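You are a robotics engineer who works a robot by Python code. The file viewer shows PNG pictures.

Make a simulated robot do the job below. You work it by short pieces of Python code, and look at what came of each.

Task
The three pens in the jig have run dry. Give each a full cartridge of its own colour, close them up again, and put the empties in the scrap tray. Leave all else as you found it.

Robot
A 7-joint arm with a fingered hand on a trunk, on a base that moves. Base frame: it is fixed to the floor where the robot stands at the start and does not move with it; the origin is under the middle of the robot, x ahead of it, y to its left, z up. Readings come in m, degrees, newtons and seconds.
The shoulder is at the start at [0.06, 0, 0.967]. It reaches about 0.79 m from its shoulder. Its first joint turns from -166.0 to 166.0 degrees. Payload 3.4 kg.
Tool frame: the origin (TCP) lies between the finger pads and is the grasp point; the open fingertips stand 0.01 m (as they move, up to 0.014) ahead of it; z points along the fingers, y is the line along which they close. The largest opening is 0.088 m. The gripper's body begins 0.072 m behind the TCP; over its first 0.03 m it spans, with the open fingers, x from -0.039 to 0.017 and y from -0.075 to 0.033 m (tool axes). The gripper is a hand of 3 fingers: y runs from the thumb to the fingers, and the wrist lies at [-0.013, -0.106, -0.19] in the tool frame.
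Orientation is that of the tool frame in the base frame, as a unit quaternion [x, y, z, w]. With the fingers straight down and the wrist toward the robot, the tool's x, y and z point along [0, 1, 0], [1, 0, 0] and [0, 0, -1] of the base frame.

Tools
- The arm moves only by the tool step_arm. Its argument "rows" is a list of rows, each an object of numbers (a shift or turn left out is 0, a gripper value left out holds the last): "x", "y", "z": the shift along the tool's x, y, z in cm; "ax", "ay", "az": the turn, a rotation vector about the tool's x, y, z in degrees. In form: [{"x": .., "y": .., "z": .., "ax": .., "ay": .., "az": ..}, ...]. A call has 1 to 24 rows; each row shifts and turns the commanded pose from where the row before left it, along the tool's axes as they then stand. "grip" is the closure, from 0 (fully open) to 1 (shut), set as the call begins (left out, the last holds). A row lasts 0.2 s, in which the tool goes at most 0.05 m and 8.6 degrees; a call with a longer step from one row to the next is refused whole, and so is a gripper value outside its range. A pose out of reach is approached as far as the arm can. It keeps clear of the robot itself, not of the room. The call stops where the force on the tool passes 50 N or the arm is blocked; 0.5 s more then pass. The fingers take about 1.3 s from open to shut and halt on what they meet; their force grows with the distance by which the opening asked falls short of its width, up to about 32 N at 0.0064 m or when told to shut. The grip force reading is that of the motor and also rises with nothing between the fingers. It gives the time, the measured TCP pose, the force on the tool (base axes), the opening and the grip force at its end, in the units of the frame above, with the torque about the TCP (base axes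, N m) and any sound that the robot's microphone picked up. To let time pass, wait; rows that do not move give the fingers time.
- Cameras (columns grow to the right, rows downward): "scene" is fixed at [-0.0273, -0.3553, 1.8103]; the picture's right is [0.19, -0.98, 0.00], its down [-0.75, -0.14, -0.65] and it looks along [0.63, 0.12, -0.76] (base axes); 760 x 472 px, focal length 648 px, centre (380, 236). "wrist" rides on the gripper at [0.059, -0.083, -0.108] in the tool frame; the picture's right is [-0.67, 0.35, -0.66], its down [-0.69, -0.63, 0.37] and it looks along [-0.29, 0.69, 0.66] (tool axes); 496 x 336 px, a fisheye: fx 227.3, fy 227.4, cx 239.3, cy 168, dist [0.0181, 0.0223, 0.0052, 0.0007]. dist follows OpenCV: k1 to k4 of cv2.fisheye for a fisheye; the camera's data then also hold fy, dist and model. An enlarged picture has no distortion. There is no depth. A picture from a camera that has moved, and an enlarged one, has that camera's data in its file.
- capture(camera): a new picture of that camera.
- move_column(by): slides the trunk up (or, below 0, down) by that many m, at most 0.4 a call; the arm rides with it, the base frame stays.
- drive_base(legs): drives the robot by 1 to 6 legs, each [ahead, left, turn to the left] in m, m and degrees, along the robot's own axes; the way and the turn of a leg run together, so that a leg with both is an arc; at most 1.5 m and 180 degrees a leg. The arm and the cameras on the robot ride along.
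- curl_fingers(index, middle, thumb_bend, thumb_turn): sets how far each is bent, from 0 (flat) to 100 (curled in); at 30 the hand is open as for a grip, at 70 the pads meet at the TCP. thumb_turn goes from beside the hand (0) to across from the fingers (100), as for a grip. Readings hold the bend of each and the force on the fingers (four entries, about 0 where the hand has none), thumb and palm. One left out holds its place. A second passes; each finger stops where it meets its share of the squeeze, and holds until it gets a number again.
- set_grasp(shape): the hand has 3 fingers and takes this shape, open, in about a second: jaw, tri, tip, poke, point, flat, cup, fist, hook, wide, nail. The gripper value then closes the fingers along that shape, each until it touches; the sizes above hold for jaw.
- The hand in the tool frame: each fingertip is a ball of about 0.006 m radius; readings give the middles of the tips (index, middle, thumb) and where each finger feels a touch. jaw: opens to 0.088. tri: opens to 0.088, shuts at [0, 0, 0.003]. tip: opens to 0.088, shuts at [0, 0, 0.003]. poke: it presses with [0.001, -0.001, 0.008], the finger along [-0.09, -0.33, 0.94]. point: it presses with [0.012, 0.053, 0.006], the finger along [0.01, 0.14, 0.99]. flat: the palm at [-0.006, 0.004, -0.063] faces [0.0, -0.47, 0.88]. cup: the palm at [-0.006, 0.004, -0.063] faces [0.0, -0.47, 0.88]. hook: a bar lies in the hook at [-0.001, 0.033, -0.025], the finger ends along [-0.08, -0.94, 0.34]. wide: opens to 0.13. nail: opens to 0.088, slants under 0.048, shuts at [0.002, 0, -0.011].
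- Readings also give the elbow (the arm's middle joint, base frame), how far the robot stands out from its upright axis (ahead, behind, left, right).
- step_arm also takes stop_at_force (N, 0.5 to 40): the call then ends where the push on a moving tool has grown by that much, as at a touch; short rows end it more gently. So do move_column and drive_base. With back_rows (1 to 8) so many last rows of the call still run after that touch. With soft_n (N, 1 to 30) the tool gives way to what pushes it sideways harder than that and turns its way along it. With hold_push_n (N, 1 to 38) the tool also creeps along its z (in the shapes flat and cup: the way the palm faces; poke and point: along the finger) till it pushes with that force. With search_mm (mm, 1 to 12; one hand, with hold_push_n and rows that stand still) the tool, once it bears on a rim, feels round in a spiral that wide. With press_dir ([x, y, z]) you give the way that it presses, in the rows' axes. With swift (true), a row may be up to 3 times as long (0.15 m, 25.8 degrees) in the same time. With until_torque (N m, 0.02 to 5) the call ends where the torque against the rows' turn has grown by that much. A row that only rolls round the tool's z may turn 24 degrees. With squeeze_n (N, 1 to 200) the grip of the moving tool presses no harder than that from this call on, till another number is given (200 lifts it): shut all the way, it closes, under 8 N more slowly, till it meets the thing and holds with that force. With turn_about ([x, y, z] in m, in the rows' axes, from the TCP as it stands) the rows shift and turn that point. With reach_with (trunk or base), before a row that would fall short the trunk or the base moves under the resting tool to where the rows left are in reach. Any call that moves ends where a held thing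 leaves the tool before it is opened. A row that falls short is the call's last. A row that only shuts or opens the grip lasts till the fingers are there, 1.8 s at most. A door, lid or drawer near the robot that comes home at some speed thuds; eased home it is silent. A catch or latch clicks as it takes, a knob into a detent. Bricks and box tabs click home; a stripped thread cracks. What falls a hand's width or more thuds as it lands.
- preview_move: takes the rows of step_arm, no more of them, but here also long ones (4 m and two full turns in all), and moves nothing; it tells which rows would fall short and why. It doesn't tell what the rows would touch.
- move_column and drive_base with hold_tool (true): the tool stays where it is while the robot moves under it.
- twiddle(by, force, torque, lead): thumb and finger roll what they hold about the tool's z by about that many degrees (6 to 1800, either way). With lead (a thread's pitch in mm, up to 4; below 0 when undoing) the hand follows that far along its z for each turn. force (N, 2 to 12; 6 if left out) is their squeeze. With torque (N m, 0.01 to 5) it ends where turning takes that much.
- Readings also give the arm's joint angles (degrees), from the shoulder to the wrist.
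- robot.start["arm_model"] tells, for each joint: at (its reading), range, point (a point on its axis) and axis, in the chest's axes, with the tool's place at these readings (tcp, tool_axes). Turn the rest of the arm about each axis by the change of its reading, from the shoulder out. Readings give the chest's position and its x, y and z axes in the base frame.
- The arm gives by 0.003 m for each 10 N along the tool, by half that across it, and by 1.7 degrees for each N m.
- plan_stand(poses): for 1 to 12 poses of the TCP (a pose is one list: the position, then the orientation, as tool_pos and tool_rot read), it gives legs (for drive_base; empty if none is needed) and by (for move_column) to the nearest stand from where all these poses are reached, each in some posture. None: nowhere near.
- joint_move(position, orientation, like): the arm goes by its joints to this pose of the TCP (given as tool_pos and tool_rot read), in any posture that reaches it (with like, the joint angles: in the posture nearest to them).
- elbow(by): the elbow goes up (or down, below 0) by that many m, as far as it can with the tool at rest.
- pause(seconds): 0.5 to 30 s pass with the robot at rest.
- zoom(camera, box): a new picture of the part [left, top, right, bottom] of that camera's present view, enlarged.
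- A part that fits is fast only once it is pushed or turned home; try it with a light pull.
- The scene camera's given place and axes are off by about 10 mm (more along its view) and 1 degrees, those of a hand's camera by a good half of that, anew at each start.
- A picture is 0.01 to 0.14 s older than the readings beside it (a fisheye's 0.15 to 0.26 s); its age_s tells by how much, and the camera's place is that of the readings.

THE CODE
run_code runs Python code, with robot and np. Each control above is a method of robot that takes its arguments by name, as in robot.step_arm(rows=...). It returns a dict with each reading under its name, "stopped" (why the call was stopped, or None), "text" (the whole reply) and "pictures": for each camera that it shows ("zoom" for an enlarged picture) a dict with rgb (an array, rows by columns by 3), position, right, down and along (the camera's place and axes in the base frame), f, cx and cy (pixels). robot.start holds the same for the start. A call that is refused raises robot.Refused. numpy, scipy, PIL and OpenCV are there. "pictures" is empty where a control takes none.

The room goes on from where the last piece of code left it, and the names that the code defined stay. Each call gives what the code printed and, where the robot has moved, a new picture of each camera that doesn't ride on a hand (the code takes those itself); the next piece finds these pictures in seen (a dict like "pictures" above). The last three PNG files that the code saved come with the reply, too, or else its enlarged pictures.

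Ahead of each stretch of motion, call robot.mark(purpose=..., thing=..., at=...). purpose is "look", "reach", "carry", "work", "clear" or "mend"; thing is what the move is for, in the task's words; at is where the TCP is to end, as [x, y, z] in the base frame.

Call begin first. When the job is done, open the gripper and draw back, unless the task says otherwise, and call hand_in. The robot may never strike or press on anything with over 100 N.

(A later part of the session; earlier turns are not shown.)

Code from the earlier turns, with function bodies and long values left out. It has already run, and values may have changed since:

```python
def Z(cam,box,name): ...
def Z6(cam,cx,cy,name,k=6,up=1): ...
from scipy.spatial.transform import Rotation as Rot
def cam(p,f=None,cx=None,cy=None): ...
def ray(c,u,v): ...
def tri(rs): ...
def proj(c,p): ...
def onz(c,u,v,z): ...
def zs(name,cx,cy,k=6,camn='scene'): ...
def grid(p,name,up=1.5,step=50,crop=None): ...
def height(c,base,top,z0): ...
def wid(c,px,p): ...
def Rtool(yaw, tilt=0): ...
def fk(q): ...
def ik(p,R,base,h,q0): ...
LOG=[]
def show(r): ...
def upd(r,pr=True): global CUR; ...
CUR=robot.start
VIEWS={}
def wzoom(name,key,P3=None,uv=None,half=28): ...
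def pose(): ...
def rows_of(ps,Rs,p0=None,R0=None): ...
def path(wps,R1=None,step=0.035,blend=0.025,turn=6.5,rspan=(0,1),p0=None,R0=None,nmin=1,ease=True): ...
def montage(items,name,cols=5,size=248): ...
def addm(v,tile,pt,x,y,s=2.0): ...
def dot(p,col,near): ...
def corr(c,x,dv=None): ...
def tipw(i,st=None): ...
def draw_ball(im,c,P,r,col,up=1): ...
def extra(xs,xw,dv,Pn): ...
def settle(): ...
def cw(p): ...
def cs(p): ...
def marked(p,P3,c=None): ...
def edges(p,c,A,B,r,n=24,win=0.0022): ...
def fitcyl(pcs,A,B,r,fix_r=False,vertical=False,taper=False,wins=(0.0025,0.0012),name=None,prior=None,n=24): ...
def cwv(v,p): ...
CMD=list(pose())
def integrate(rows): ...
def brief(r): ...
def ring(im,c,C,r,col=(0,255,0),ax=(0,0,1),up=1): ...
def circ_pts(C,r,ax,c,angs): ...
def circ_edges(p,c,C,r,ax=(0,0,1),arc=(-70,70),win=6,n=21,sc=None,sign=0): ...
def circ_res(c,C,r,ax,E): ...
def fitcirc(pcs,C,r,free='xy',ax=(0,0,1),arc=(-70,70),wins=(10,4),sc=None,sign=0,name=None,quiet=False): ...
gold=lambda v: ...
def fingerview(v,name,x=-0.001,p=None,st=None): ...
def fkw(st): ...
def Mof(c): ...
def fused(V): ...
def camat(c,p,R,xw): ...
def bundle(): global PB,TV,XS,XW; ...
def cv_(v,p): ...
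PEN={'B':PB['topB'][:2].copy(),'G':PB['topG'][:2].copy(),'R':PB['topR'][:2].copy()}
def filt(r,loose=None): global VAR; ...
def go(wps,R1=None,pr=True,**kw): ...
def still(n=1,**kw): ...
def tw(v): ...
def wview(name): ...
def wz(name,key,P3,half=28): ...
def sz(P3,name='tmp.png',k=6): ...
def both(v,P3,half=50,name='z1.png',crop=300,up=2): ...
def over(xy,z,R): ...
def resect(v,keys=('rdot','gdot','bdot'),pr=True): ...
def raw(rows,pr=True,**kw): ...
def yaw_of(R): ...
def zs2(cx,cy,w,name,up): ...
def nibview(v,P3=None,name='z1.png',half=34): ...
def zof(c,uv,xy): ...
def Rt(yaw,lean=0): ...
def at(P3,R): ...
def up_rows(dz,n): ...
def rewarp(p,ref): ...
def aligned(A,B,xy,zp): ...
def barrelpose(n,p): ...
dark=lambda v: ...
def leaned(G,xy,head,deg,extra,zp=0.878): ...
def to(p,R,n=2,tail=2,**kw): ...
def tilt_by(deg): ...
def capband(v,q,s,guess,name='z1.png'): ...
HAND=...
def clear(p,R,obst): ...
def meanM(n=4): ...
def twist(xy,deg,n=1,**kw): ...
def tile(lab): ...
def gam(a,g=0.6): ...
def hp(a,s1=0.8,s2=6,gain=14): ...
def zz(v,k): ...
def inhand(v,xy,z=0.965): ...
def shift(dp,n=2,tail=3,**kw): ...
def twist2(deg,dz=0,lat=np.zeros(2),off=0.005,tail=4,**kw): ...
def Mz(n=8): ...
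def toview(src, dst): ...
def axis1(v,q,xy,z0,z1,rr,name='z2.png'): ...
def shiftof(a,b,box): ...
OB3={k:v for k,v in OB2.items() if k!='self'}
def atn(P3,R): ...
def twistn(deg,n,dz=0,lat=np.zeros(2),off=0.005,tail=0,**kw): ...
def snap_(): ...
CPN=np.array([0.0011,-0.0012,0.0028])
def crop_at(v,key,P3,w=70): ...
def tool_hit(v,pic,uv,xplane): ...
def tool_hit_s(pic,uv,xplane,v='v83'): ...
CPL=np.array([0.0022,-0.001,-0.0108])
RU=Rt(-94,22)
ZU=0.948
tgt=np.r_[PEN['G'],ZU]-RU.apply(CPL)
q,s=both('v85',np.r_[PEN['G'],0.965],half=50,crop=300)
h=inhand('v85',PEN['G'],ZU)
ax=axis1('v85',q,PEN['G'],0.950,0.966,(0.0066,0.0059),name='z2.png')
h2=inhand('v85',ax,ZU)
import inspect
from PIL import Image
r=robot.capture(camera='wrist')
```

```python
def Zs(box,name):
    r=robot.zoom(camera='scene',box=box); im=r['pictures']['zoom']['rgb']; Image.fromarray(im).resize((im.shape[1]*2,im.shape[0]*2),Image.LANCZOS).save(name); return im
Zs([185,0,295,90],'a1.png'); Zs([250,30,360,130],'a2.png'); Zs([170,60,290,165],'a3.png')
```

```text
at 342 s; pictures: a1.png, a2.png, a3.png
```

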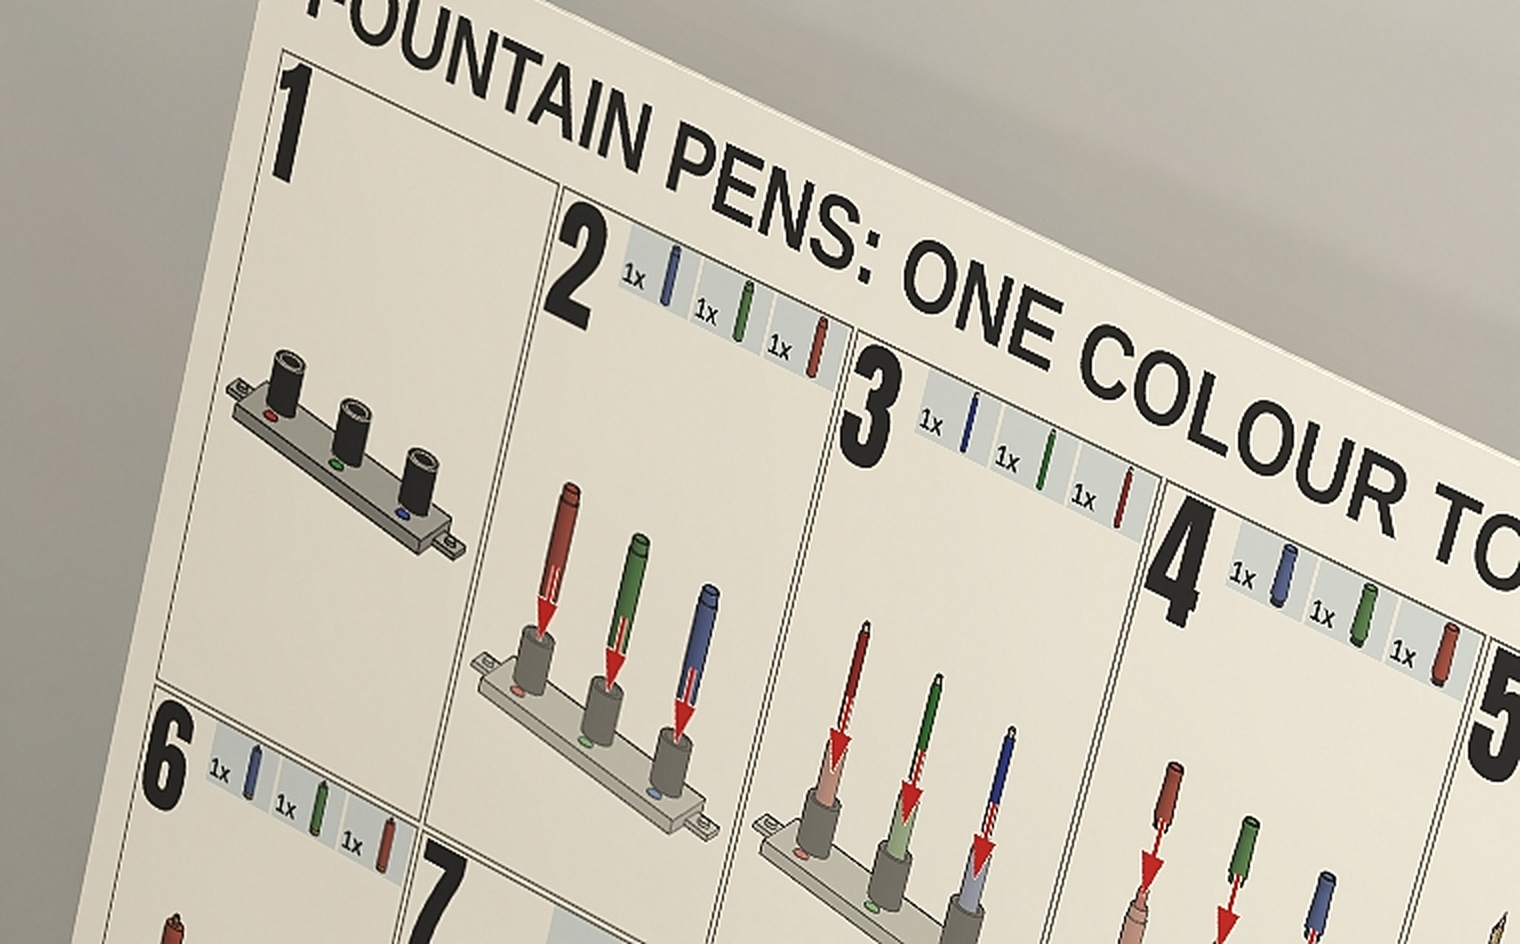

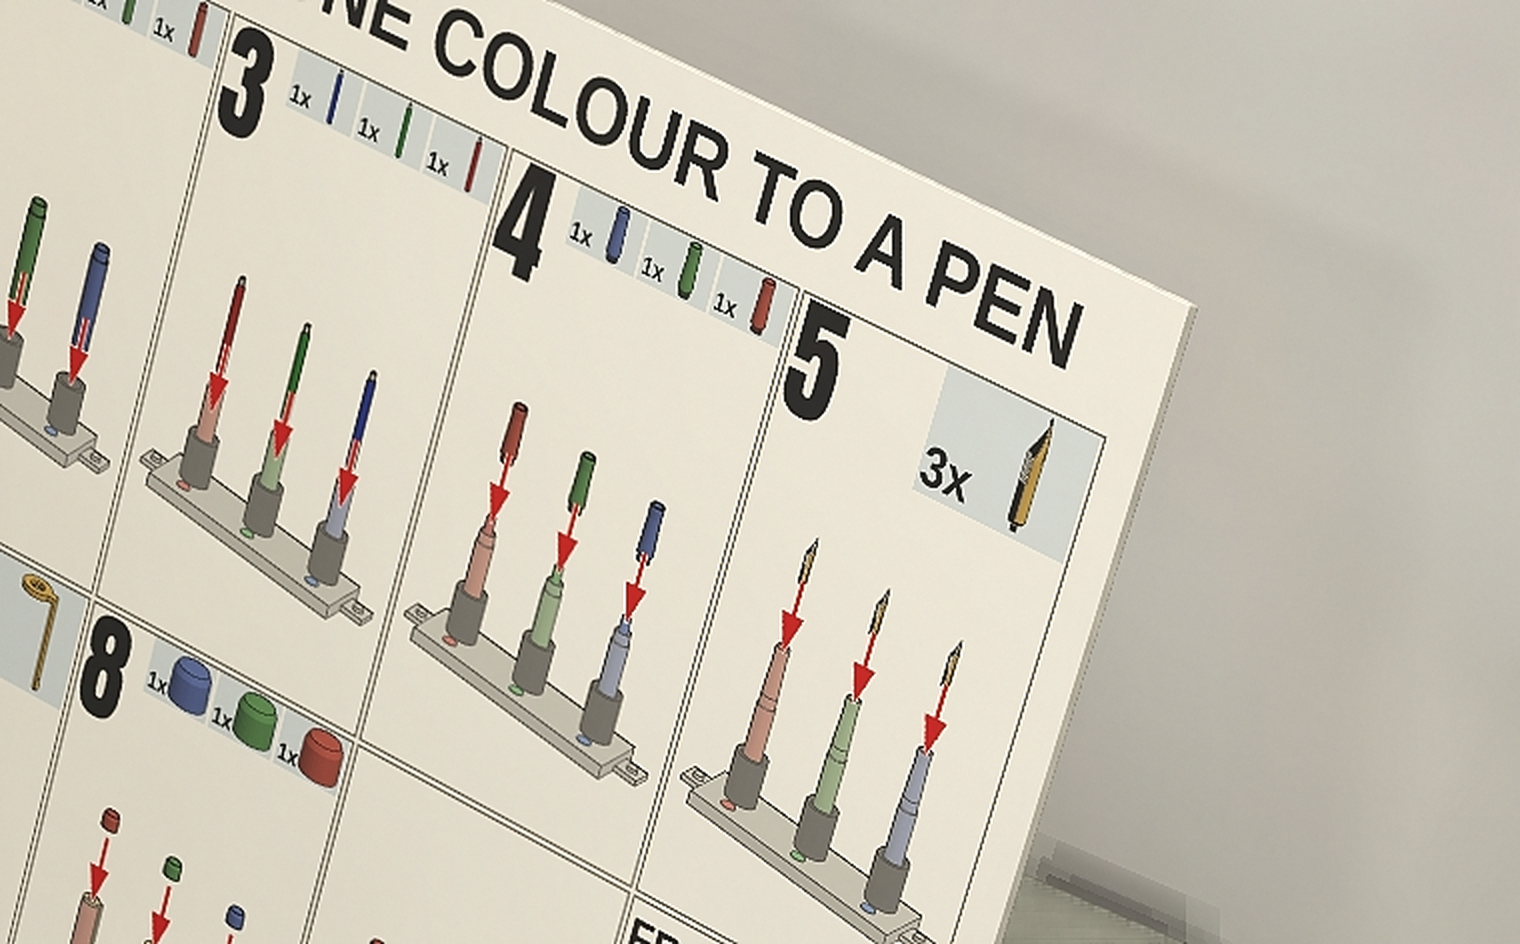

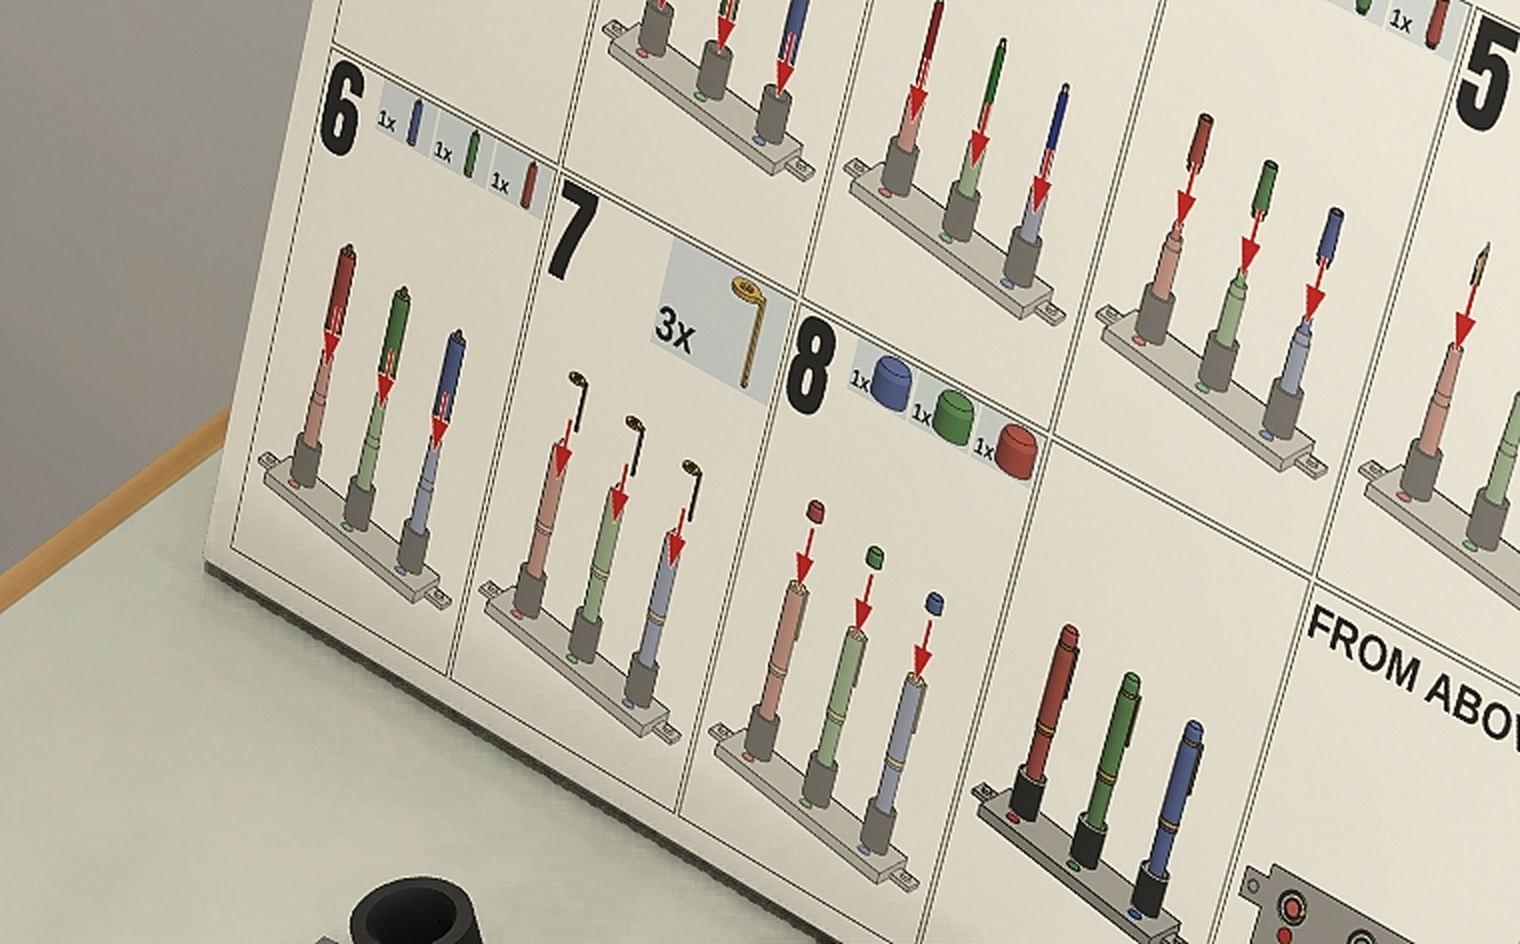

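```python
print(len(LOG), type(LOG[0]), list(LOG[-1].keys()) if isinstance(LOG[-1],dict) else LOG[-1])
for i,r in enumerate(LOG):
    try:
        ff=r['finger forces']
        if max(ff)>9 or r.get('heard'):
            R=Rot.from_quat(r['tool_rot']); lean=np.degrees(np.arccos(-R.apply([0,0,1])[2]))
            ft=np.round(np.array(r['fingertips'])*1000,1)
            print(i,r['clock'],r.get('shape'),'z%.3f'%r['tool_pos'][2],'yaw%.0f'%yaw_of(R),'ln%.0f'%lean,'F',r['wrist_force'],'Mz',r['moment'][2],'ff',[ff[0],ff[1],ff[4]],'i',ft[0].tolist(),'t',ft[2].tolist(),r.get('heard') or '')
    except Exception as e: print(i,e)
```

```text
, 0.1, -0.6] Mz 0.02 ff [14.7, 0.0, 14.7] i [2.4, 7.9, 3.9] t [0.1, -11.1, 2.4] 
64 146.3 tip z1.018 yaw-70 ln0 F [-0.2, 0.0, -0.6] Mz 0.01 ff [9.2, 0.0, 9.3] i [1.5, 7.8, 3.7] t [0.9, -10.4, 1.9] 
65 148.4 tip z0.982 yaw-70 ln1 F [1.3, 0.0, -0.7] Mz -0.03 ff [9.2, 0.0, 9.2] i [1.2, 7.6, 3.8] t [0.9, -10.4, 1.9] 
66 150.0 tip z0.973 yaw-70 ln1 F [-0.5, -0.1, 11.8] Mz 0.01 ff [18.6, 0.0, 18.4] i [1.1, 7.2, 4.3] t [0.9, -10.4, 1.9] 
67 151.1 tip z0.977 yaw-70 ln1 F [0.2, -0.1, -0.1] Mz 0.01 ff [17.0, 0.0, 17.2] i [1.1, 7.2, 4.3] t [0.9, -10.4, 1.9] 
68 151.9 tip z0.976 yaw-70 ln1 F [-0.9, -0.6, 2.5] Mz 0.0 ff [17.3, 0.0, 17.2] i [1.1, 7.2, 4.3] t [0.9, -10.4, 1.9] 
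72 158.1 tip z0.966 yaw-70 ln9 F [0.2, -1.0, 1.0] Mz 0.03 ff [12.7, 0.0, 12.4] i [0.8, 10.3, 3.7] t [0.4, -8.6, 2.7] 
73 159.3 tip z0.965 yaw-70 ln10 F [-1.9, 3.4, 0.1] Mz 0.03 ff [11.4, 0.0, 14.6] i [1.9, 7.9, 2.7] t [0.3, -9.7, 1.9] 
74 160.4 tip z0.966 yaw-70 ln10 F [-3.5, 6.5, -0.2] Mz -0.01 ff [21.9, 0.0, 29.9] i [1.0, 6.3, 1.7] t [1.6, -11.0, 2.7] 
75 161.3 tip z0.969 yaw-70 ln10 F [-3.4, 7.1, -6.1] Mz 0.0 ff [21.5, 0.0, 28.7] i [1.0, 6.3, 1.7] t [1.6, -11.0, 2.7] 
76 162.0 tip z0.970 yaw-70 ln10 F [-4.1, 7.5, -8.8] Mz 0.05 ff [22.1, 0.0, 28.4] i [1.0, 6.3, 1.7] t [1.6, -11.0, 2.7] 
77 162.7 tip z0.973 yaw-70 ln10 F [-3.6, 6.0, -9.9] Mz -0.01 ff [22.2, 0.0, 27.5] i [1.0, 6.3, 1.7] t [1.2, -10.9, 2.4] 
78 163.9 tip z0.979 yaw-70 ln10 F [-0.5, 1.5, -4.9] Mz -0.01 ff [25.3, 0.1, 26.8] i [1.0, 6.5, 1.8] t [0.7, -9.8, 2.0] 
79 164.9 tip z0.980 yaw-70 ln11 F [-2.3, 5.8, -0.1] Mz 0.03 ff [23.6, 0.0, 30.3] i [1.0, 6.5, 1.8] t [0.7, -9.8, 2.0] 
80 165.6 tip z0.982 yaw-70 ln11 F [-1.2, 3.2, -2.9] Mz 0.01 ff [25.2, 0.1, 28.3] i [1.0, 7.5, 2.6] t [1.3, -9.1, 1.9] 
81 166.4 tip z0.984 yaw-70 ln11 F [-1.2, 1.9, -2.4] Mz 0.05 ff [26.8, 0.0, 27.7] i [1.0, 7.5, 2.6] t [1.3, -9.1, 1.9] 
82 167.1 tip z0.988 yaw-70 ln11 F [-1.0, 1.2, -0.3] Mz 0.0 ff [27.8, 0.1, 27.7] i [0.9, 11.0, 2.8] t [2.9, -7.4, 0.4] 
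83 168.5 tip z0.991 yaw-70 ln11 F [-0.6, 0.2, 0.7] Mz 0.02 ff [27.7, 0.0, 28.1] i [0.9, 11.0, 2.8] t [2.9, -7.4, 0.4] 
84 169.2 tip z0.991 yaw-70 ln11 F [-0.1, 1.1, 0.3] Mz -0.01 ff [14.6, 0.0, 15.2] i [0.0, 10.0, 2.6] t [0.8, -7.7, 2.2] 
85 171.3 tip z0.997 yaw-70 ln17 F [0.0, 0.8, 0.3] Mz 0.01 ff [10.6, 0.0, 10.9] i [0.6, 9.7, 2.9] t [-1.2, -8.0, 2.6] 
86 173.8 tip z0.966 yaw-70 ln16 F [0.2, 0.5, 1.9] Mz -0.03 ff [10.9, 0.1, 11.5] i [0.6, 9.7, 2.9] t [1.0, -7.8, 2.2] 
90 180.4 tip z1.002 yaw-30 ln0 F [0.2, -0.3, 0.1] Mz -0.01 ff [16.4, 0.0, 15.9] i [-0.3, 10.4, 3.9] t [0.3, -13.0, 2.5] 
91 181.6 tip z1.005 yaw-30 ln0 F [0.5, 0.5, -4.0] Mz -0.04 ff [15.7, 0.0, 14.9] i [-0.3, 10.4, 3.9] t [0.6, -13.0, 2.4] 
92 182.8 tip z1.009 yaw-30 ln0 F [0.0, 0.1, 0.0] Mz 0.0 ff [8.7, 0.0, 8.4] i [3.1, 10.9, 4.5] t [-3.3, -11.8, 2.1] pop
98 198.0 tip z0.963 yaw-112 ln50 F [0.0, 0.2, 0.5] Mz -0.05 ff [28.6, 0.0, 26.9] i [0.1, 8.9, 2.7] t [-0.7, -8.0, 2.3] 
99 200.9 tip z0.962 yaw-104 ln50 F [-1.1, -0.3, 0.3] Mz -0.09 ff [27.0, 0.1, 25.1] i [0.1, 8.9, 2.7] t [1.3, -7.7, 1.7] 
100 204.0 tip z0.962 yaw-96 ln50 F [-4.2, 1.4, 0.1] Mz -0.03 ff [26.5, 0.1, 24.1] i [1.2, 7.7, 2.9] t [1.3, -7.7, 1.7] 
101 206.9 tip z0.963 yaw-88 ln50 F [-3.9, 1.4, -0.2] Mz -0.09 ff [27.0, 0.0, 25.6] i [1.2, 7.3, 3.1] t [0.1, -8.2, 1.8] 
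104 213.0 tip z0.965 yaw-88 ln50 F [2.5, 0.0, -0.1] Mz -0.06 ff [27.0, 0.0, 27.0] i [0.1, 9.3, 3.4] t [1.4, -7.9, 2.1] 
105 214.0 tip z0.965 yaw-88 ln50 F [5.1, -0.2, -0.6] Mz -0.01 ff [25.6, 0.1, 26.3] i [0.1, 9.3, 3.4] t [-0.2, -6.9, 0.8] 
109 220.4 tip z0.968 yaw-60 ln9 F [0.4, 0.4, 0.3] Mz -0.03 ff [26.2, 0.0, 25.4] i [1.7, 6.7, 3.3] t [-1.0, -10.2, 1.5] 
110 221.3 tip z0.968 yaw-60 ln9 F [0.4, -0.5, 0.2] Mz 0.0 ff [26.6, 0.0, 25.5] i [1.7, 6.7, 3.3] t [-0.3, -9.9, 1.7] 
111 222.6 tip z0.969 yaw-60 ln9 F [0.6, 0.3, -7.6] Mz 0.04 ff [25.7, 0.1, 24.6] i [1.7, 6.7, 3.3] t [-0.3, -9.9, 1.7] 
112 224.3 tip z0.970 yaw-60 ln9 F [-1.7, 0.5, -11.2] Mz 0.06 ff [24.8, 0.0, 25.8] i [1.7, 6.7, 3.3] t [-0.3, -9.9, 1.7] 
113 226.6 tip z0.970 yaw-60 ln9 F [-0.7, 1.2, -11.8] Mz 0.03 ff [24.7, 0.0, 25.7] i [1.7, 6.7, 3.3] t [-0.3, -9.9, 1.7] 
114 227.7 tip z0.968 yaw-52 ln9 F [-1.0, 1.4, -7.0] Mz -0.01 ff [25.3, 0.0, 26.2] i [1.7, 6.7, 3.3] t [1.8, -10.1, 2.8] 
115 228.8 tip z0.968 yaw-44 ln9 F [0.6, 0.7, -5.9] Mz -0.04 ff [25.5, 0.1, 25.7] i [1.7, 6.7, 3.3] t [3.6, -10.1, 2.2] 
116 230.0 tip z0.968 yaw-36 ln9 F [0.1, 0.3, -7.1] Mz -0.03 ff [26.6, 0.1, 26.5] i [1.7, 6.7, 3.3] t [4.8, -9.5, 2.6] 
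117 231.1 tip z0.968 yaw-28 ln9 F [1.2, -1.3, -0.7] Mz -0.12 ff [29.0, 0.1, 25.0] i [1.7, 6.7, 3.3] t [3.9, -9.9, 1.9] 
118 233.4 tip z0.967 yaw-28 ln9 F [10.2, -8.0, -3.8] Mz -0.03 ff [17.0, 0.0, 0.1] i [2.4, 0.0, 1.1] t [-4.1, 9.2, -6.0] 
129 248.2 tip z0.990 yaw-60 ln9 F [1.6, 4.0, -1.5] Mz 0.01 ff [8.9, 0.0, 9.2] i [3.1, -4.5, 1.4] t [-1.5, -4.9, 1.2] 
130 249.1 tip z0.991 yaw-60 ln9 F [1.2, 4.6, -1.1] Mz 0.03 ff [0.1, 0.0, 10.5] i [3.1, -4.5, 1.4] t [-3.5, -4.5, 1.9] 
138 258.6 tip z0.991 yaw-60 ln9 F [-0.7, -0.4, 0.3] Mz 0.02 ff [3.9, 0.0, 4.1] i [1.3, 7.1, 2.8] t [0.3, -7.7, 2.2] pop
141 263.2 tip z0.967 yaw-60 ln9 F [0.3, 1.7, 0.9] Mz 0.02 ff [24.8, 0.1, 25.3] i [1.2, 7.9, 3.3] t [-1.2, -9.6, 1.9] 
142 264.3 tip z0.968 yaw-60 ln9 F [-1.7, 2.1, -4.9] Mz 0.0 ff [23.6, 0.0, 25.7] i [1.2, 7.9, 3.3] t [-1.2, -9.6, 1.9] 
143 265.6 tip z0.969 yaw-60 ln9 F [-0.9, 1.7, -11.9] Mz 0.02 ff [21.7, 0.1, 22.5] i [1.2, 7.9, 3.3] t [1.1, -10.1, 3.1] 
144 267.3 tip z0.969 yaw-60 ln9 F [-1.8, 0.6, -11.8] Mz 0.04 ff [21.8, 0.1, 22.2] i [1.2, 7.9, 3.3] t [1.1, -10.1, 3.1] 
145 268.6 tip z0.970 yaw-60 ln9 F [0.8, 2.1, -13.0] Mz 0.04 ff [26.7, 0.1, 26.4] i [1.2, 7.9, 3.3] t [0.7, -9.2, 1.9] 
146 269.9 tip z0.970 yaw-60 ln9 F [1.4, 0.8, -14.8] Mz 0.02 ff [27.1, 0.0, 25.9] i [1.2, 7.9, 3.3] t [0.7, -9.2, 1.9] 
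147 271.2 tip z0.970 yaw-60 ln9 F [0.4, 1.9, -16.6] Mz 0.04 ff [25.9, 0.1, 26.0] i [1.2, 7.9, 3.3] t [0.7, -9.2, 1.9] 
148 272.5 tip z0.971 yaw-60 ln9 F [-1.0, -0.1, -15.6] Mz 0.03 ff [25.6, 0.1, 24.9] i [1.2, 7.9, 3.3] t [0.7, -9.2, 1.9] 
149 273.7 tip z0.980 yaw-60 ln10 F [1.2, 1.9, -1.2] Mz 0.01 ff [0.0, 7.0, 0.0] i [3.0, -3.0, 0.2] t [-0.9, 0.4, -1.4] pop
157 283.6 tip z0.927 yaw-92 ln34 F [1.0, 0.8, 1.2] Mz 0.03 ff [8.8, 0.0, 9.1] i [1.0, 11.1, 2.6] t [-0.6, -11.4, 2.3] 
158 284.7 tip z0.927 yaw-92 ln34 F [8.1, -0.5, 4.0] Mz 0.03 ff [22.0, 0.0, 19.6] i [1.0, 9.9, 3.4] t [2.9, -8.7, 0.7] 
163 292.0 tip z0.948 yaw-92 ln34 F [0.0, 0.2, 0.5] Mz -0.01 ff [12.0, 0.1, 11.9] i [0.8, 9.5, 2.6] t [0.4, -10.6, 1.9] 
164 293.0 tip z0.944 yaw-92 ln34 F [-0.1, 0.8, 5.7] Mz -0.01 ff [12.7, 0.1, 12.9] i [0.8, 9.5, 2.6] t [-0.8, -9.9, 1.5] snap
165 294.7 tip z0.946 yaw-92 ln34 F [-0.2, 0.7, -0.1] Mz -0.02 ff [10.4, 0.1, 11.4] i [0.8, 9.5, 2.6] t [-0.8, -9.9, 1.5] 
166 295.5 tip z0.947 yaw-92 ln34 F [0.4, 0.8, -3.5] Mz -0.01 ff [9.9, 0.0, 10.5] i [0.8, 9.5, 2.6] t [0.5, -11.1, 2.4] 
169 301.3 tip z0.952 yaw-92 ln16 F [3.0, -0.2, 0.5] Mz -0.07 ff [26.5, 0.0, 26.8] i [2.3, 6.8, 2.8] t [-1.0, -10.3, 2.7] 
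172 305.4 tip z0.950 yaw-92 ln16 F [-0.7, 0.0, -0.3] Mz 0.0 ff [26.4, 0.1, 26.2] i [1.5, 7.0, 3.4] t [-0.4, -10.2, 1.9] 
173 306.8 tip z0.950 yaw-68 ln15 F [2.0, -1.8, 0.1] Mz -0.06 ff [28.7, 0.1, 27.5] i [1.5, 7.0, 3.4] t [4.7, -11.3, 2.5] 
174 308.4 tip z0.951 yaw-58 ln16 F [0.9, 0.0, -0.9] Mz -0.1 ff [28.4, 0.0, 28.7] i [1.5, 7.0, 3.4] t [4.7, -11.3, 2.5] 
175 309.6 tip z0.950 yaw-49 ln16 F [14.5, -12.6, -0.5] Mz -0.11 ff [20.3, 0.1, 0.0] i [1.7, 0.7, 2.0] t [-4.7, 9.8, -7.6] 
179 316.1 tip z0.949 yaw-90 ln16 F [2.4, 0.4, 0.5] Mz 0.02 ff [29.0, 0.0, 28.9] i [1.5, 9.3, 2.7] t [-2.6, -9.8, 1.5] 
180 317.7 tip z0.948 yaw-50 ln15 F [-3.8, -0.1, -0.2] Mz 0.01 ff [27.6, 0.0, 28.1] i [1.0, 8.3, 3.2] t [5.5, -11.0, 2.2] 
184 323.3 tip z0.986 yaw-60 ln9 F [0.3, -0.4, 2.4] Mz 0.0 ff [6.5, 0.0, 6.2] i [0.8, 4.6, 3.8] t [-0.3, -9.2, 2.2] snap
189 329.7 fingers z0.950 yaw-85 ln16 F [-2.1, 7.0, 1.2] Mz -0.01 ff [14.4, 0.0, 20.8] i [5.5, 13.0, 4.3] t [-2.0, -4.7, 2.9]
at 342 s; pictures: none, as the robot has not moved
```

```python
for i,r in enumerate(LOG[:64]):
    try:
        ff=r['finger forces']
        R=Rot.from_quat(r['tool_rot']); lean=np.degrees(np.arccos(-R.apply([0,0,1])[2]))
        if (max(ff)>3 or r.get('heard') or 'roll' in r['text']) and i>8:
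            ft=np.round(np.array(r['fingertips'])*1000,1)
            print(i,r['clock'],r.get('shape'),np.round(r['tool_pos'],3).tolist(),'yaw%.0f'%yaw_of(R),'ln%.0f'%lean,'F',r['wrist_force'],'Mz',r['moment'][2],'ff',[ff[0],ff[1],ff[4]],'i',ft[0].tolist(),'t',ft[2].tolist(),r.get('heard') or '')
        if 'roll' in r['text']: print(r['text'])
    except Exception as e: print(i,e)
```

```text
9 16.9 tip [0.441, -0.583, 0.928] yaw-30 ln0 F [0.5, -0.2, 2.0] Mz 0.01 ff [20.0, 0.0, 19.6] i [1.7, 10.4, 3.8] t [-0.1, -13.1, 1.7] 
13 76.0 tip [0.599, -0.445, 0.992] yaw7 ln1 F [-0.3, 1.9, -0.3] Mz -0.01 ff [0.0, 0.0, 0.1] i [1.4, 3.3, 3.2] t [1.2, -1.7, 2.4] 
clock: 76.0
tool_pos: [0.5986, -0.4448, 0.9918]
tool_rot: [0.664, 0.747, 0.011, 0.005]
wrist_force: [-0.3, 1.9, -0.3]
moment: [0.02, 0.03, -0.01]
finger_gap: 0.0
grasp_force: 6.8
shape: tip
bend: [71.0, 100.0, 70.0, 100.0]
finger forces: [0.0, 0.0, 0.1, 0.1, 0.1, 0.0]
fingertips: [[0.0014, 0.0033, 0.0032], [-0.0073, -0.0019, -0.0489], [0.0012, -0.0017, 0.0024]]
joint angles: [39.4, 38.4, -11.1, 53.1, 40.2, 68.7, -61.6]
elbow: [0.2814, -0.2432, 1.1491]
trunk travel left (down, up): [-0.439, 0.151]
robot x, y, heading: [0.0797, -0.1176, -0.0]
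stands out: [0.555, 0.276, 0.27, 0.405]
chest position: [0.0793, -0.1188, 0.9654]
chest axes: [[1.0, 0.0, 0.0002], [0.0, 1.0, -0.0001], [-0.0002, 0.0001, 1.0]]
fingers rolled: -290.0
strokes: 5
stopped: it has come off its thread and is still held
17 83.0 tip [0.598, -0.453, 0.973] yaw-70 ln0 F [-1.6, -1.9, 0.0] Mz -0.05 ff [27.4, 0.0, 25.4] i [0.3, 7.1, 3.4] t [-0.8, -10.1, 2.3] 
18 84.4 tip [0.599, -0.452, 0.975] yaw-70 ln0 F [-2.1, -2.6, -11.3] Mz -0.01 ff [26.1, 0.0, 24.1] i [0.3, 7.1, 3.4] t [-0.8, -10.1, 2.3] 
19 86.6 tip [0.596, -0.455, 0.973] yaw-34 ln0 F [-4.3, -8.0, 0.1] Mz -0.08 ff [30.7, 0.0, 25.7] i [0.3, 7.1, 3.4] t [5.9, -9.7, 2.0] 
20 88.2 tip [0.596, -0.458, 0.974] yaw-70 ln0 F [-1.4, -18.6, 0.2] Mz -0.01 ff [21.0, 0.0, 0.1] i [2.2, -0.2, 1.9] t [-4.9, 8.8, -5.4] 
21 89.2 tip [0.593, -0.463, 0.972] yaw-70 ln0 F [-4.7, -3.4, 0.5] Mz 0.02 ff [4.4, 0.0, 0.0] i [6.4, -18.2, -7.7] t [-2.8, 11.4, -7.0] 
26 96.5 tri [0.602, -0.448, 0.97] yaw-60 ln1 F [9.5, 1.8, -0.1] Mz 0.01 ff [17.2, 18.1, 10.9] i [5.1, -0.4, 2.7] t [0.9, -6.8, 0.7] 
30 103.2 tip [0.6, -0.451, 0.973] yaw-60 ln1 F [0.6, -0.2, 0.3] Mz 0.01 ff [19.3, 0.0, 19.1] i [0.5, 7.9, 2.6] t [0.7, -10.7, 2.4] 
31 105.1 tip [0.602, -0.45, 0.993] yaw-60 ln1 F [1.2, 3.3, -0.6] Mz -0.03 ff [0.1, 0.0, 0.0] i [3.0, -1.8, 0.3] t [-2.7, -3.9, 1.6] pop
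37 112.6 tip [0.6, -0.452, 0.99] yaw-60 ln0 F [-0.4, -0.1, -0.4] Mz 0.01 ff [8.5, 0.0, 8.4] i [0.1, 6.5, 2.8] t [-0.2, -6.9, 1.9] 
38 113.9 tip [0.599, -0.452, 0.987] yaw-60 ln0 F [-0.9, -0.9, 2.0] Mz -0.05 ff [8.8, 0.1, 8.7] i [0.1, 6.5, 2.8] t [-0.2, -6.9, 1.9] snap
40 118.2 tip [0.599, -0.452, 0.968] yaw-60 ln9 F [0.0, -0.1, 0.3] Mz -0.01 ff [25.9, 0.1, 25.7] i [1.6, 7.2, 2.8] t [-0.3, -9.2, 2.0] 
41 119.3 tip [0.599, -0.453, 0.97] yaw-60 ln9 F [-0.4, 2.1, -13.0] Mz -0.01 ff [22.1, 0.0, 24.5] i [1.6, 7.2, 2.8] t [-0.6, -10.0, 1.1] 
42 120.6 tip [0.599, -0.452, 0.978] yaw-60 ln9 F [-0.9, -0.2, -0.5] Mz -0.02 ff [27.2, 0.0, 26.9] i [1.6, 7.2, 2.8] t [0.3, -8.9, 1.8] pop
43 121.4 tip [0.599, -0.452, 0.977] yaw-60 ln9 F [-0.6, -0.2, 0.4] Mz 0.04 ff [12.3, 0.1, 11.8] i [0.9, 8.6, 2.3] t [1.9, -8.7, 1.4] 
44 123.2 tip [0.598, -0.45, 0.967] yaw-60 ln9 F [-0.3, -0.4, 8.0] Mz -0.03 ff [19.3, 0.0, 18.5] i [1.2, 8.3, 2.6] t [2.4, -9.7, 1.7] 
45 124.1 tip [0.598, -0.45, 0.967] yaw-60 ln9 F [-0.3, -0.5, 7.7] Mz -0.01 ff [25.9, 0.0, 25.5] i [1.2, 8.3, 2.6] t [1.0, -8.8, 2.1] 
46 124.8 tip [0.597, -0.45, 0.966] yaw-60 ln9 F [0.3, -0.4, 10.6] Mz -0.05 ff [26.3, 0.1, 25.9] i [1.2, 8.3, 2.6] t [-0.9, -8.7, 2.3] 
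47 125.5 tip [0.598, -0.451, 0.966] yaw-60 ln9 F [-0.4, -0.6, 10.3] Mz 0.01 ff [26.5, 0.1, 26.2] i [1.2, 8.3, 2.6] t [-0.8, -9.6, 1.9] 
48 126.2 tip [0.597, -0.452, 0.965] yaw-60 ln9 F [-0.4, -0.2, 14.0] Mz 0.04 ff [27.5, 0.1, 27.3] i [1.2, 8.3, 2.6] t [-0.8, -9.6, 1.9] 
49 127.2 tip [0.598, -0.452, 0.967] yaw-60 ln9 F [0.4, -0.3, 3.8] Mz -0.02 ff [13.6, 0.0, 13.6] i [6.1, 9.2, 2.7] t [1.7, -9.3, 1.5] 
50 129.3 tip [0.599, -0.452, 0.97] yaw-60 ln9 F [-0.8, -0.5, -0.7] Mz 0.0 ff [13.0, 0.0, 12.7] i [4.9, 8.2, 3.1] t [4.4, -9.1, 1.6] 
51 130.0 tip [0.598, -0.451, 0.967] yaw-60 ln9 F [0.0, -0.1, 2.7] Mz 0.01 ff [13.7, 0.1, 13.5] i [4.3, 8.2, 2.5] t [4.4, -9.1, 1.6] 
54 134.8 tip [0.599, -0.45, 0.988] yaw-60 ln0 F [-1.2, -0.6, 0.0] Mz -0.02 ff [5.4, 0.1, 5.6] i [1.5, 4.5, 4.8] t [-0.8, -9.3, 3.3] 
55 136.3 tip [0.6, -0.451, 0.983] yaw-60 ln1 F [0.0, -0.6, 9.8] Mz -0.02 ff [11.4, 0.0, 9.1] i [2.4, 4.3, 4.2] t [-0.4, -8.9, 3.9] 
56 137.0 tip [0.599, -0.451, 0.982] yaw-60 ln1 F [0.5, -0.3, 14.8] Mz 0.04 ff [13.8, 0.0, 10.1] i [2.4, 4.3, 4.2] t [-0.4, -8.9, 3.9] 
57 137.7 tip [0.599, -0.45, 0.983] yaw-60 ln1 F [0.6, 0.3, 18.4] Mz 0.01 ff [16.1, 0.0, 11.9] i [2.4, 4.3, 4.2] t [-0.4, -8.9, 3.9] 
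58 138.4 tip [0.598, -0.451, 0.983] yaw-60 ln1 F [1.4, -1.5, 23.5] Mz 0.02 ff [18.8, 0.1, 14.1] i [0.8, 3.7, 3.9] t [-1.5, -9.6, 3.4] 
59 139.3 tip [0.598, -0.451, 0.983] yaw-60 ln0 F [1.3, 0.6, 3.4] Mz -0.01 ff [9.1, 0.1, 8.2] i [0.8, 3.7, 3.9] t [-1.5, -9.6, 3.4] 
62 143.9 tip [0.599, -0.451, 0.976] yaw-70 ln0 F [0.1, -0.6, 1.3] Mz 0.01 ff [15.1, 0.0, 14.9] i [1.3, 7.1, 3.1] t [0.1, -11.1, 2.4] 
63 144.8 tip [0.598, -0.452, 0.977] yaw-70 ln0 F [0.1, 0.1, -0.6] Mz 0.02 ff [14.7, 0.0, 14.7] i [2.4, 7.9, 3.9] t [0.1, -11.1, 2.4]
at 342 s; pictures: none, as the robot has not moved
```

```python
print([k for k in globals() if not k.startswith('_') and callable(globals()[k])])
print([(np.round(np.array(t)*1000).tolist(),r_) for t,r_ in HAND])
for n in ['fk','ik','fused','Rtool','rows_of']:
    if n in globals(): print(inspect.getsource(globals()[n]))
```

```text
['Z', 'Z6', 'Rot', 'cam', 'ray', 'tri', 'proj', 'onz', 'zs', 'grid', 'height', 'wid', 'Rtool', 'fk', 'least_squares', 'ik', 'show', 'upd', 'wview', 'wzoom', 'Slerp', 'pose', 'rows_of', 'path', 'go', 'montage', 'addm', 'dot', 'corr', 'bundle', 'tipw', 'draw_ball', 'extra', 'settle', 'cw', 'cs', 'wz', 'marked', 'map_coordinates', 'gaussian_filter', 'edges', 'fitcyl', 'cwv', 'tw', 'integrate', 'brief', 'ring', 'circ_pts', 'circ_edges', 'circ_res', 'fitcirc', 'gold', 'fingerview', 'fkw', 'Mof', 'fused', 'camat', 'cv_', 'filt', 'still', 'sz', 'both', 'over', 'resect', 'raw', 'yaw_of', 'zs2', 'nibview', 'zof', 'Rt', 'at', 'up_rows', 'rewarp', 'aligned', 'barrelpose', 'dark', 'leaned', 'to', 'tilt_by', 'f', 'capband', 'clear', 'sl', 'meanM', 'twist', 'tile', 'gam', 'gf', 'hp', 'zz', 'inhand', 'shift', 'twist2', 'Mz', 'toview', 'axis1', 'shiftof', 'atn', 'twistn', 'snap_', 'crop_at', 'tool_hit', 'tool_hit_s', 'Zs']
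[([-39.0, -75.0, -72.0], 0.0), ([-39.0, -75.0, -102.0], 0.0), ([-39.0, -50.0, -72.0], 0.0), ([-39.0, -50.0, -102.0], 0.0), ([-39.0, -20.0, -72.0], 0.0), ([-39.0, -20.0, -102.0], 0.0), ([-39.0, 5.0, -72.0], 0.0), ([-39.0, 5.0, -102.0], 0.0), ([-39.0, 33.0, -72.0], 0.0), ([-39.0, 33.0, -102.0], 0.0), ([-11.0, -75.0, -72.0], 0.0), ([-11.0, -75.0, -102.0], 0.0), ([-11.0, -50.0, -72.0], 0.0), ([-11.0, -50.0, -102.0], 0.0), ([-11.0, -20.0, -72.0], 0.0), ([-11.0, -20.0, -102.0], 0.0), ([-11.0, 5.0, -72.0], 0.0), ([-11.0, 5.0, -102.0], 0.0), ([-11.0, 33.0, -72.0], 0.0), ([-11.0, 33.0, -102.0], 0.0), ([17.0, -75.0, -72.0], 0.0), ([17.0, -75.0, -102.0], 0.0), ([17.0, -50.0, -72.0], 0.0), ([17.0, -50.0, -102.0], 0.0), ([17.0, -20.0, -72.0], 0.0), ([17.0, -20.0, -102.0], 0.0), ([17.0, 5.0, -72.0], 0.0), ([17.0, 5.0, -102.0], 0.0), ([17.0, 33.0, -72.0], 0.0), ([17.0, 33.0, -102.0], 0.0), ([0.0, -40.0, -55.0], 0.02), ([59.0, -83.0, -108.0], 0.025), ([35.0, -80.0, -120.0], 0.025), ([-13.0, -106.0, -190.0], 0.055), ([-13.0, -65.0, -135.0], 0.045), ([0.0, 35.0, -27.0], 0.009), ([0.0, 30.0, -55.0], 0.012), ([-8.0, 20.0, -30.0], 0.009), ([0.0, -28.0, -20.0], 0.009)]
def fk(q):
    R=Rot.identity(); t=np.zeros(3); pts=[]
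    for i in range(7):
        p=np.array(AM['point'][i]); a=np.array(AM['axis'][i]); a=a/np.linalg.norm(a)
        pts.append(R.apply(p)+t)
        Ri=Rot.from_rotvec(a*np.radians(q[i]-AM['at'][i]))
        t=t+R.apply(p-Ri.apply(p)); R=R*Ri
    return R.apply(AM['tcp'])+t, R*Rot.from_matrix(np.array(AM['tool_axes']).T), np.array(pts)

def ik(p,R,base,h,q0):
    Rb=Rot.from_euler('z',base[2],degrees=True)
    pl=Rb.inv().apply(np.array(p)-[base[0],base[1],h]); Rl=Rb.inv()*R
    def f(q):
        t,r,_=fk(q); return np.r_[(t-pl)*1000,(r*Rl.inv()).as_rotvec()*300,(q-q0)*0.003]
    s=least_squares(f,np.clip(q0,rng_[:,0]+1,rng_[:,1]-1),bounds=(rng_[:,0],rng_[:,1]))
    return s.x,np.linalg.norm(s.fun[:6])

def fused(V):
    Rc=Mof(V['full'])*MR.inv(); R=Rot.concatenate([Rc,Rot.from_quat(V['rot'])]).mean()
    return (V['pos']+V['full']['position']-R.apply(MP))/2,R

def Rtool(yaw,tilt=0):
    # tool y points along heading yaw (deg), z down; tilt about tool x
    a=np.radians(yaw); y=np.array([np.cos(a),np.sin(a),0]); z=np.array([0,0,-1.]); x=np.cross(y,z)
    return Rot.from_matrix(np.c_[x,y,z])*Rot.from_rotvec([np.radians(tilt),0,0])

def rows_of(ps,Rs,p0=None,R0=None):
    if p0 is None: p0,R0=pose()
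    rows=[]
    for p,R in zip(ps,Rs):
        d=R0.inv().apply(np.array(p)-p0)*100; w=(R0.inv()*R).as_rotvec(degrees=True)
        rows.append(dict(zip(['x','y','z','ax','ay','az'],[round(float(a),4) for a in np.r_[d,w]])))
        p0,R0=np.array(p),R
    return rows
at 342 s; pictures: none, as the robot has not moved
```

```python
qc=np.array(CUR['joint angles']); BASE=(0.079,-0.1193,0); H=0.9655
def armpts(q): 
    t,R,pts=fk(q); return pts+[BASE[0],BASE[1],H]
for lean in [55,65,75,85]:
    q=qc.copy()
    for yaw in [-95,-112,-130,-112,-95,-80]:
        R=Rt(yaw,lean); p=np.r_[PEN['G'],0.950]-R.apply([0,0,0.002])
        q,e=ik(p,R,BASE,H,q); P_=armpts(q)
        print(lean,yaw,np.round(q).tolist(),'e%.1f'%e,'j5',np.round(P_[5],3).tolist(),'j6',np.round(P_[6],3).tolist(),{k:v for k,v in clear(p,R,OB3).items() if v<45})
```

```text
55 -95 [-37.0, 31.0, -71.0, 114.0, -7.0, -4.0, 108.0] e0.0 j5 [0.47, -0.265, 1.05] j6 [0.512, -0.31, 1.018] {'red': 33, 'blue': 17}
55 -112 [-44.0, 49.0, -79.0, 107.0, -0.0, 14.0, 124.0] e0.0 j5 [0.512, -0.225, 1.05] j6 [0.539, -0.281, 1.018] {'red': 22, 'blue': 27}
55 -130 [-42.0, 61.0, -80.0, 94.0, 3.0, 38.0, 137.0] e0.0 j5 [0.567, -0.198, 1.05] j6 [0.575, -0.259, 1.018] {'red': 3, 'blue': 40, 'cartG': 42}
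55 -112 [-44.0, 48.0, -79.0, 107.0, -3.0, 14.0, 127.0] e0.0 j5 [0.512, -0.225, 1.05] j6 [0.539, -0.281, 1.018] {'red': 22, 'blue': 27}
55 -95 [-37.0, 32.0, -72.0, 114.0, -16.0, -4.0, 117.0] e0.0 j5 [0.47, -0.265, 1.05] j6 [0.512, -0.31, 1.018] {'red': 33, 'blue': 17}
55 -80 [-19.0, 21.0, -57.0, 115.0, -44.0, -16.0, 125.0] e0.0 j5 [0.444, -0.309, 1.05] j6 [0.497, -0.342, 1.018] {'red': 41, 'blue': 12}
65 -95 [-35.0, 32.0, -68.0, 119.0, 9.0, -18.0, 98.0] e0.0 j5 [0.455, -0.263, 1.02] j6 [0.502, -0.31, 0.996] {'red': 34, 'blue': 17}
65 -112 [-48.0, 59.0, -83.0, 113.0, 22.0, 4.0, 116.0] e0.0 j5 [0.498, -0.219, 1.02] j6 [0.529, -0.277, 0.996] {'red': 25, 'blue': 29, 'cartG': 32, 'cartR': 33, 'cartB': 35}
65 -130 [-46.0, 76.0, -89.0, 99.0, 22.0, 31.0, 135.0] e0.0 j5 [0.556, -0.188, 1.02] j6 [0.567, -0.253, 0.996] {'red': 6, 'blue': 43, 'cartG': 19, 'cartR': 36}
65 -112 [-47.0, 59.0, -83.0, 113.0, 13.0, 4.0, 124.0] e0.0 j5 [0.498, -0.219, 1.02] j6 [0.529, -0.277, 0.996] {'red': 25, 'blue': 29, 'cartG': 32, 'cartR': 33, 'cartB': 35}
65 -95 [-39.0, 39.0, -75.0, 119.0, -6.0, -18.0, 120.0] e0.0 j5 [0.455, -0.263, 1.02] j6 [0.502, -0.31, 0.996] {'red': 34, 'blue': 17}
65 -80 [-25.0, 31.0, -66.0, 119.0, -32.0, -32.0, 126.0] e0.0 j5 [0.43, -0.311, 1.02] j6 [0.487, -0.344, 0.996] {'red': 43, 'blue': 11}
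75 -95 [-17.0, 25.0, -46.0, 122.0, 21.0, -35.0, 84.0] e0.0 j5 [0.446, -0.262, 0.987] j6 [0.496, -0.309, 0.973] {'red': 35, 'blue': 18, 'cartR': 40, 'cartB': 23}
75 -112 [-24.0, 29.0, -44.0, 116.0, 67.0, -38.0, 53.0] e0.0 j5 [0.49, -0.216, 0.987] j6 [0.524, -0.275, 0.973] {'red': 25, 'blue': 30, 'cartG': 17, 'cartR': 7, 'cartB': 2}
75 -130 [-19.0, 35.0, -34.0, 102.0, 98.0, -53.0, 32.0] e0.0 j5 [0.548, -0.182, 0.987] j6 [0.563, -0.249, 0.973] {'red': 9, 'blue': 44, 'cartG': -4, 'cartR': 15, 'cartB': 39}
75 -112 [-16.0, 26.0, -35.0, 116.0, 65.0, -41.0, 51.0] e0.0 j5 [0.49, -0.216, 0.987] j6 [0.524, -0.275, 0.973] {'red': 25, 'blue': 30, 'cartG': 17, 'cartR': 7, 'cartB': 2}
75 -95 [-3.0, 20.0, -30.0, 122.0, 24.0, -37.0, 75.0] e0.0 j5 [0.446, -0.262, 0.987] j6 [0.496, -0.309, 0.973] {'red': 35, 'blue': 18, 'cartR': 40, 'cartB': 23}
75 -80 [10.0, 20.0, -26.0, 121.0, -14.0, -40.0, 99.0] e0.0 j5 [0.421, -0.313, 0.987] j6 [0.481, -0.345, 0.973] {'red': 44, 'blue': 11}
85 -95 [-9.0, 28.0, -37.0, 123.0, 21.0, -49.0, 91.0] e0.0 j5 [0.443, -0.262, 0.954] j6 [0.494, -0.309, 0.949] {'red': 35, 'blue': 18, 'cartR': 28, 'cartB': 5}
85 -112 [-15.0, 31.0, -33.0, 117.0, 57.0, -51.0, 68.0] e0.0 j5 [0.486, -0.214, 0.954] j6 [0.522, -0.274, 0.949] {'red': 25, 'blue': 31, 'cartG': 5, 'cartR': -17, 'cartB': -31}
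85 -130 [-13.0, 37.0, -26.0, 103.0, 87.0, -62.0, 48.0] e0.0 j5 [0.546, -0.18, 0.954] j6 [0.561, -0.248, 0.949] {'red': 10, 'cartG': -28, 'cartR': 0, 'cartB': 22}
85 -112 [-9.0, 29.0, -27.0, 117.0, 56.0, -53.0, 66.0] e0.0 j5 [0.486, -0.214, 0.954] j6 [0.522, -0.274, 0.949] {'red': 25, 'blue': 31, 'cartG': 5, 'cartR': -17, 'cartB': -31}
85 -95 [0.0, 25.0, -27.0, 123.0, 21.0, -50.0, 86.0] e0.0 j5 [0.443, -0.262, 0.954] j6 [0.494, -0.309, 0.949] {'red': 35, 'blue': 18, 'cartR': 28, 'cartB': 5}
85 -80 [10.0, 26.0, -27.0, 122.0, -10.0, -54.0, 104.0] e0.0 j5 [0.417, -0.313, 0.954] j6 [0.479, -0.345, 0.949] {'blue': 10}
at 342 s; pictures: none, as the robot has not moved
```

```python
def hdir(yaw): a=np.radians(yaw+90); return np.array([np.cos(a),np.sin(a),0])
CJ=np.array([0,-0.0005,0.0024])
RJ=Rt(-112,65)
pS=np.r_[PEN['G'],0.968]-RJ.apply(CJ)-0.032*hdir(-112)
w1=CMD[0]-0.014*hdir(-94)+[0,0,0.002]
rows=path([w1,pS],RJ,p0=CMD[0],R0=CMD[1],rspan=(0.2,1),turn=6.0,blend=0.008)
print(len(rows)); print(robot.preview_move(rows=rows)['text'])
# clearance along the way
p,R=CMD[0].copy(),CMD[1]
for w in rows:
    p=p+R.apply([w.get(k,0)/100 for k in 'xyz']); R=R*Rot.from_rotvec([w.get(k,0) for k in('ax','ay','az')],degrees=True)
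    ax_=[np.round(R.inv().apply(np.r_[PEN['G'],z]-p)*1000).tolist() for z in (0.93,0.95,1.0)]
    print(np.round(p,3),ax_,{k:v for k,v in clear(p,R,OB3).items() if v<30})
```

```text
11
every row is in reach
fingertips at the last pose, as now bent (base frame): [[0.578, -0.386, 0.975], [0.558, -0.355, 0.979], [0.589, -0.352, 0.975]]
[ 0.624 -0.385  0.938] [[-2.0, -1.0, 7.0], [5.0, -1.0, -11.0], [24.0, -1.0, -58.0]] {'red': 13, 'blue': 17}
[ 0.619 -0.385  0.938] [[2.0, -1.0, 10.0], [10.0, -1.0, -9.0], [28.0, -1.0, -55.0]] {'red': 14, 'blue': 16}
[ 0.614 -0.384  0.94 ] [[5.0, -1.0, 14.0], [14.0, -1.0, -5.0], [35.0, -0.0, -50.0]] {'red': 18, 'blue': 16}
[ 0.61  -0.383  0.943] [[6.0, -1.0, 19.0], [16.0, -0.0, 1.0], [41.0, 1.0, -42.0]] {'red': 25, 'blue': 20}
[ 0.607 -0.381  0.947] [[4.0, -0.0, 24.0], [16.0, 0.0, 8.0], [45.0, 2.0, -33.0]] {'blue': 24}
[ 0.605 -0.38   0.951] [[2.0, 0.0, 29.0], [15.0, 1.0, 14.0], [48.0, 2.0, -23.0]] {'blue': 29}
[ 0.602 -0.378  0.955] [[-2.0, 0.0, 34.0], [12.0, 1.0, 21.0], [49.0, 2.0, -14.0]] {}
[ 0.599 -0.376  0.959] [[-7.0, -0.0, 39.0], [9.0, 0.0, 27.0], [49.0, 2.0, -4.0]] {}
[ 0.597 -0.374  0.963] [[-12.0, -0.0, 43.0], [5.0, 0.0, 32.0], [47.0, 1.0, 5.0]] {}
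[ 0.594 -0.373  0.967] [[-18.0, -0.0, 46.0], [-0.0, -0.0, 37.0], [44.0, 0.0, 14.0]] {}
[ 0.593 -0.372  0.969] [[-21.0, -0.0, 47.0], [-3.0, -0.0, 39.0], [43.0, -0.0, 18.0]] {}
at 342 s; pictures: scene
```

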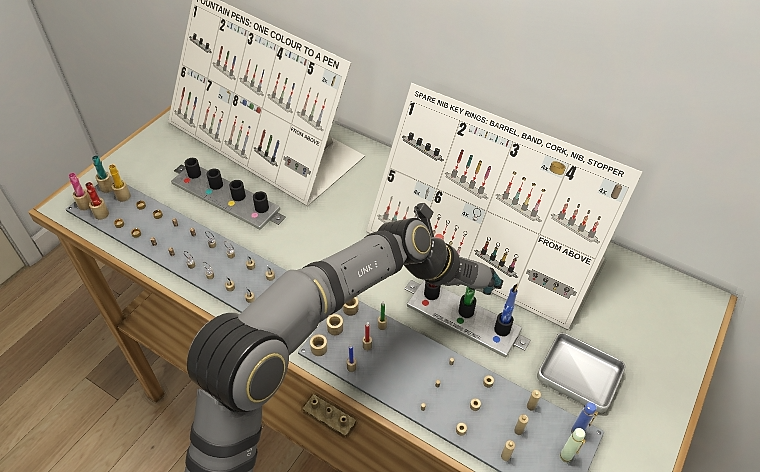

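```python
robot.mark(purpose='reach',thing='grip section of the green pen',at=(np.r_[PEN['G'],0.968]-RJ.apply(CJ)).round(4).tolist())
r=go([w1,pS],RJ,rspan=(0.2,1),turn=6.0,blend=0.008)
if not r['stopped']:
    r=upd(robot.set_grasp(shape='jaw'),False); brief(r)
    q,s=both('v86',np.r_[PEN['G'],0.968],half=60)
    Image.fromarray(VIEWS['v86']['full']['rgb']).resize((992,672),Image.LANCZOS).save('z2.png')
```

```text
{'clock': 345.1, 'tool_pos': [0.5906, -0.3724, 0.9685], 'wrist_force': [-0.9, -1.1, 0.1], 'finger_gap': 0.0233, 'finger forces': [0.0, 0.0, 0.0, 0.0, 0.0, 0.0], 'fingertips': [[0.0018, 0.0179, -0.0096], [-0.0074, -0.003, -0.0389], [0.0013, -0.0189, -0.0119]], 'joint angles': [-55.1, 51.1, -87.1, 120.0, -41.9, 4.1, 173.6]}
  rows 11 est [ 0.5924 -0.3721  0.9689] reading-cmd [-2.2 -0.3 -0.5] [-0.13  0.07 -0.1 ]
{'clock': 345.9, 'tool_pos': [0.5923, -0.3728, 0.9698], 'wrist_force': [-0.7, -0.4, -0.5], 'finger_gap': 0.0785, 'finger forces': [0.0, 0.0, 0.1, 0.1, 0.1, 0.1], 'fingertips': [[0.0052, 0.0478, 0.0031], [-0.0095, 0.0462, 0.0033], [0.0012, -0.049, 0.0019]], 'joint angles': [-54.9, 51.0, -87.0, 119.8, -41.9, 4.2, 173.5]}
at 346 s; pictures: scene, z1.png, z2.png
```

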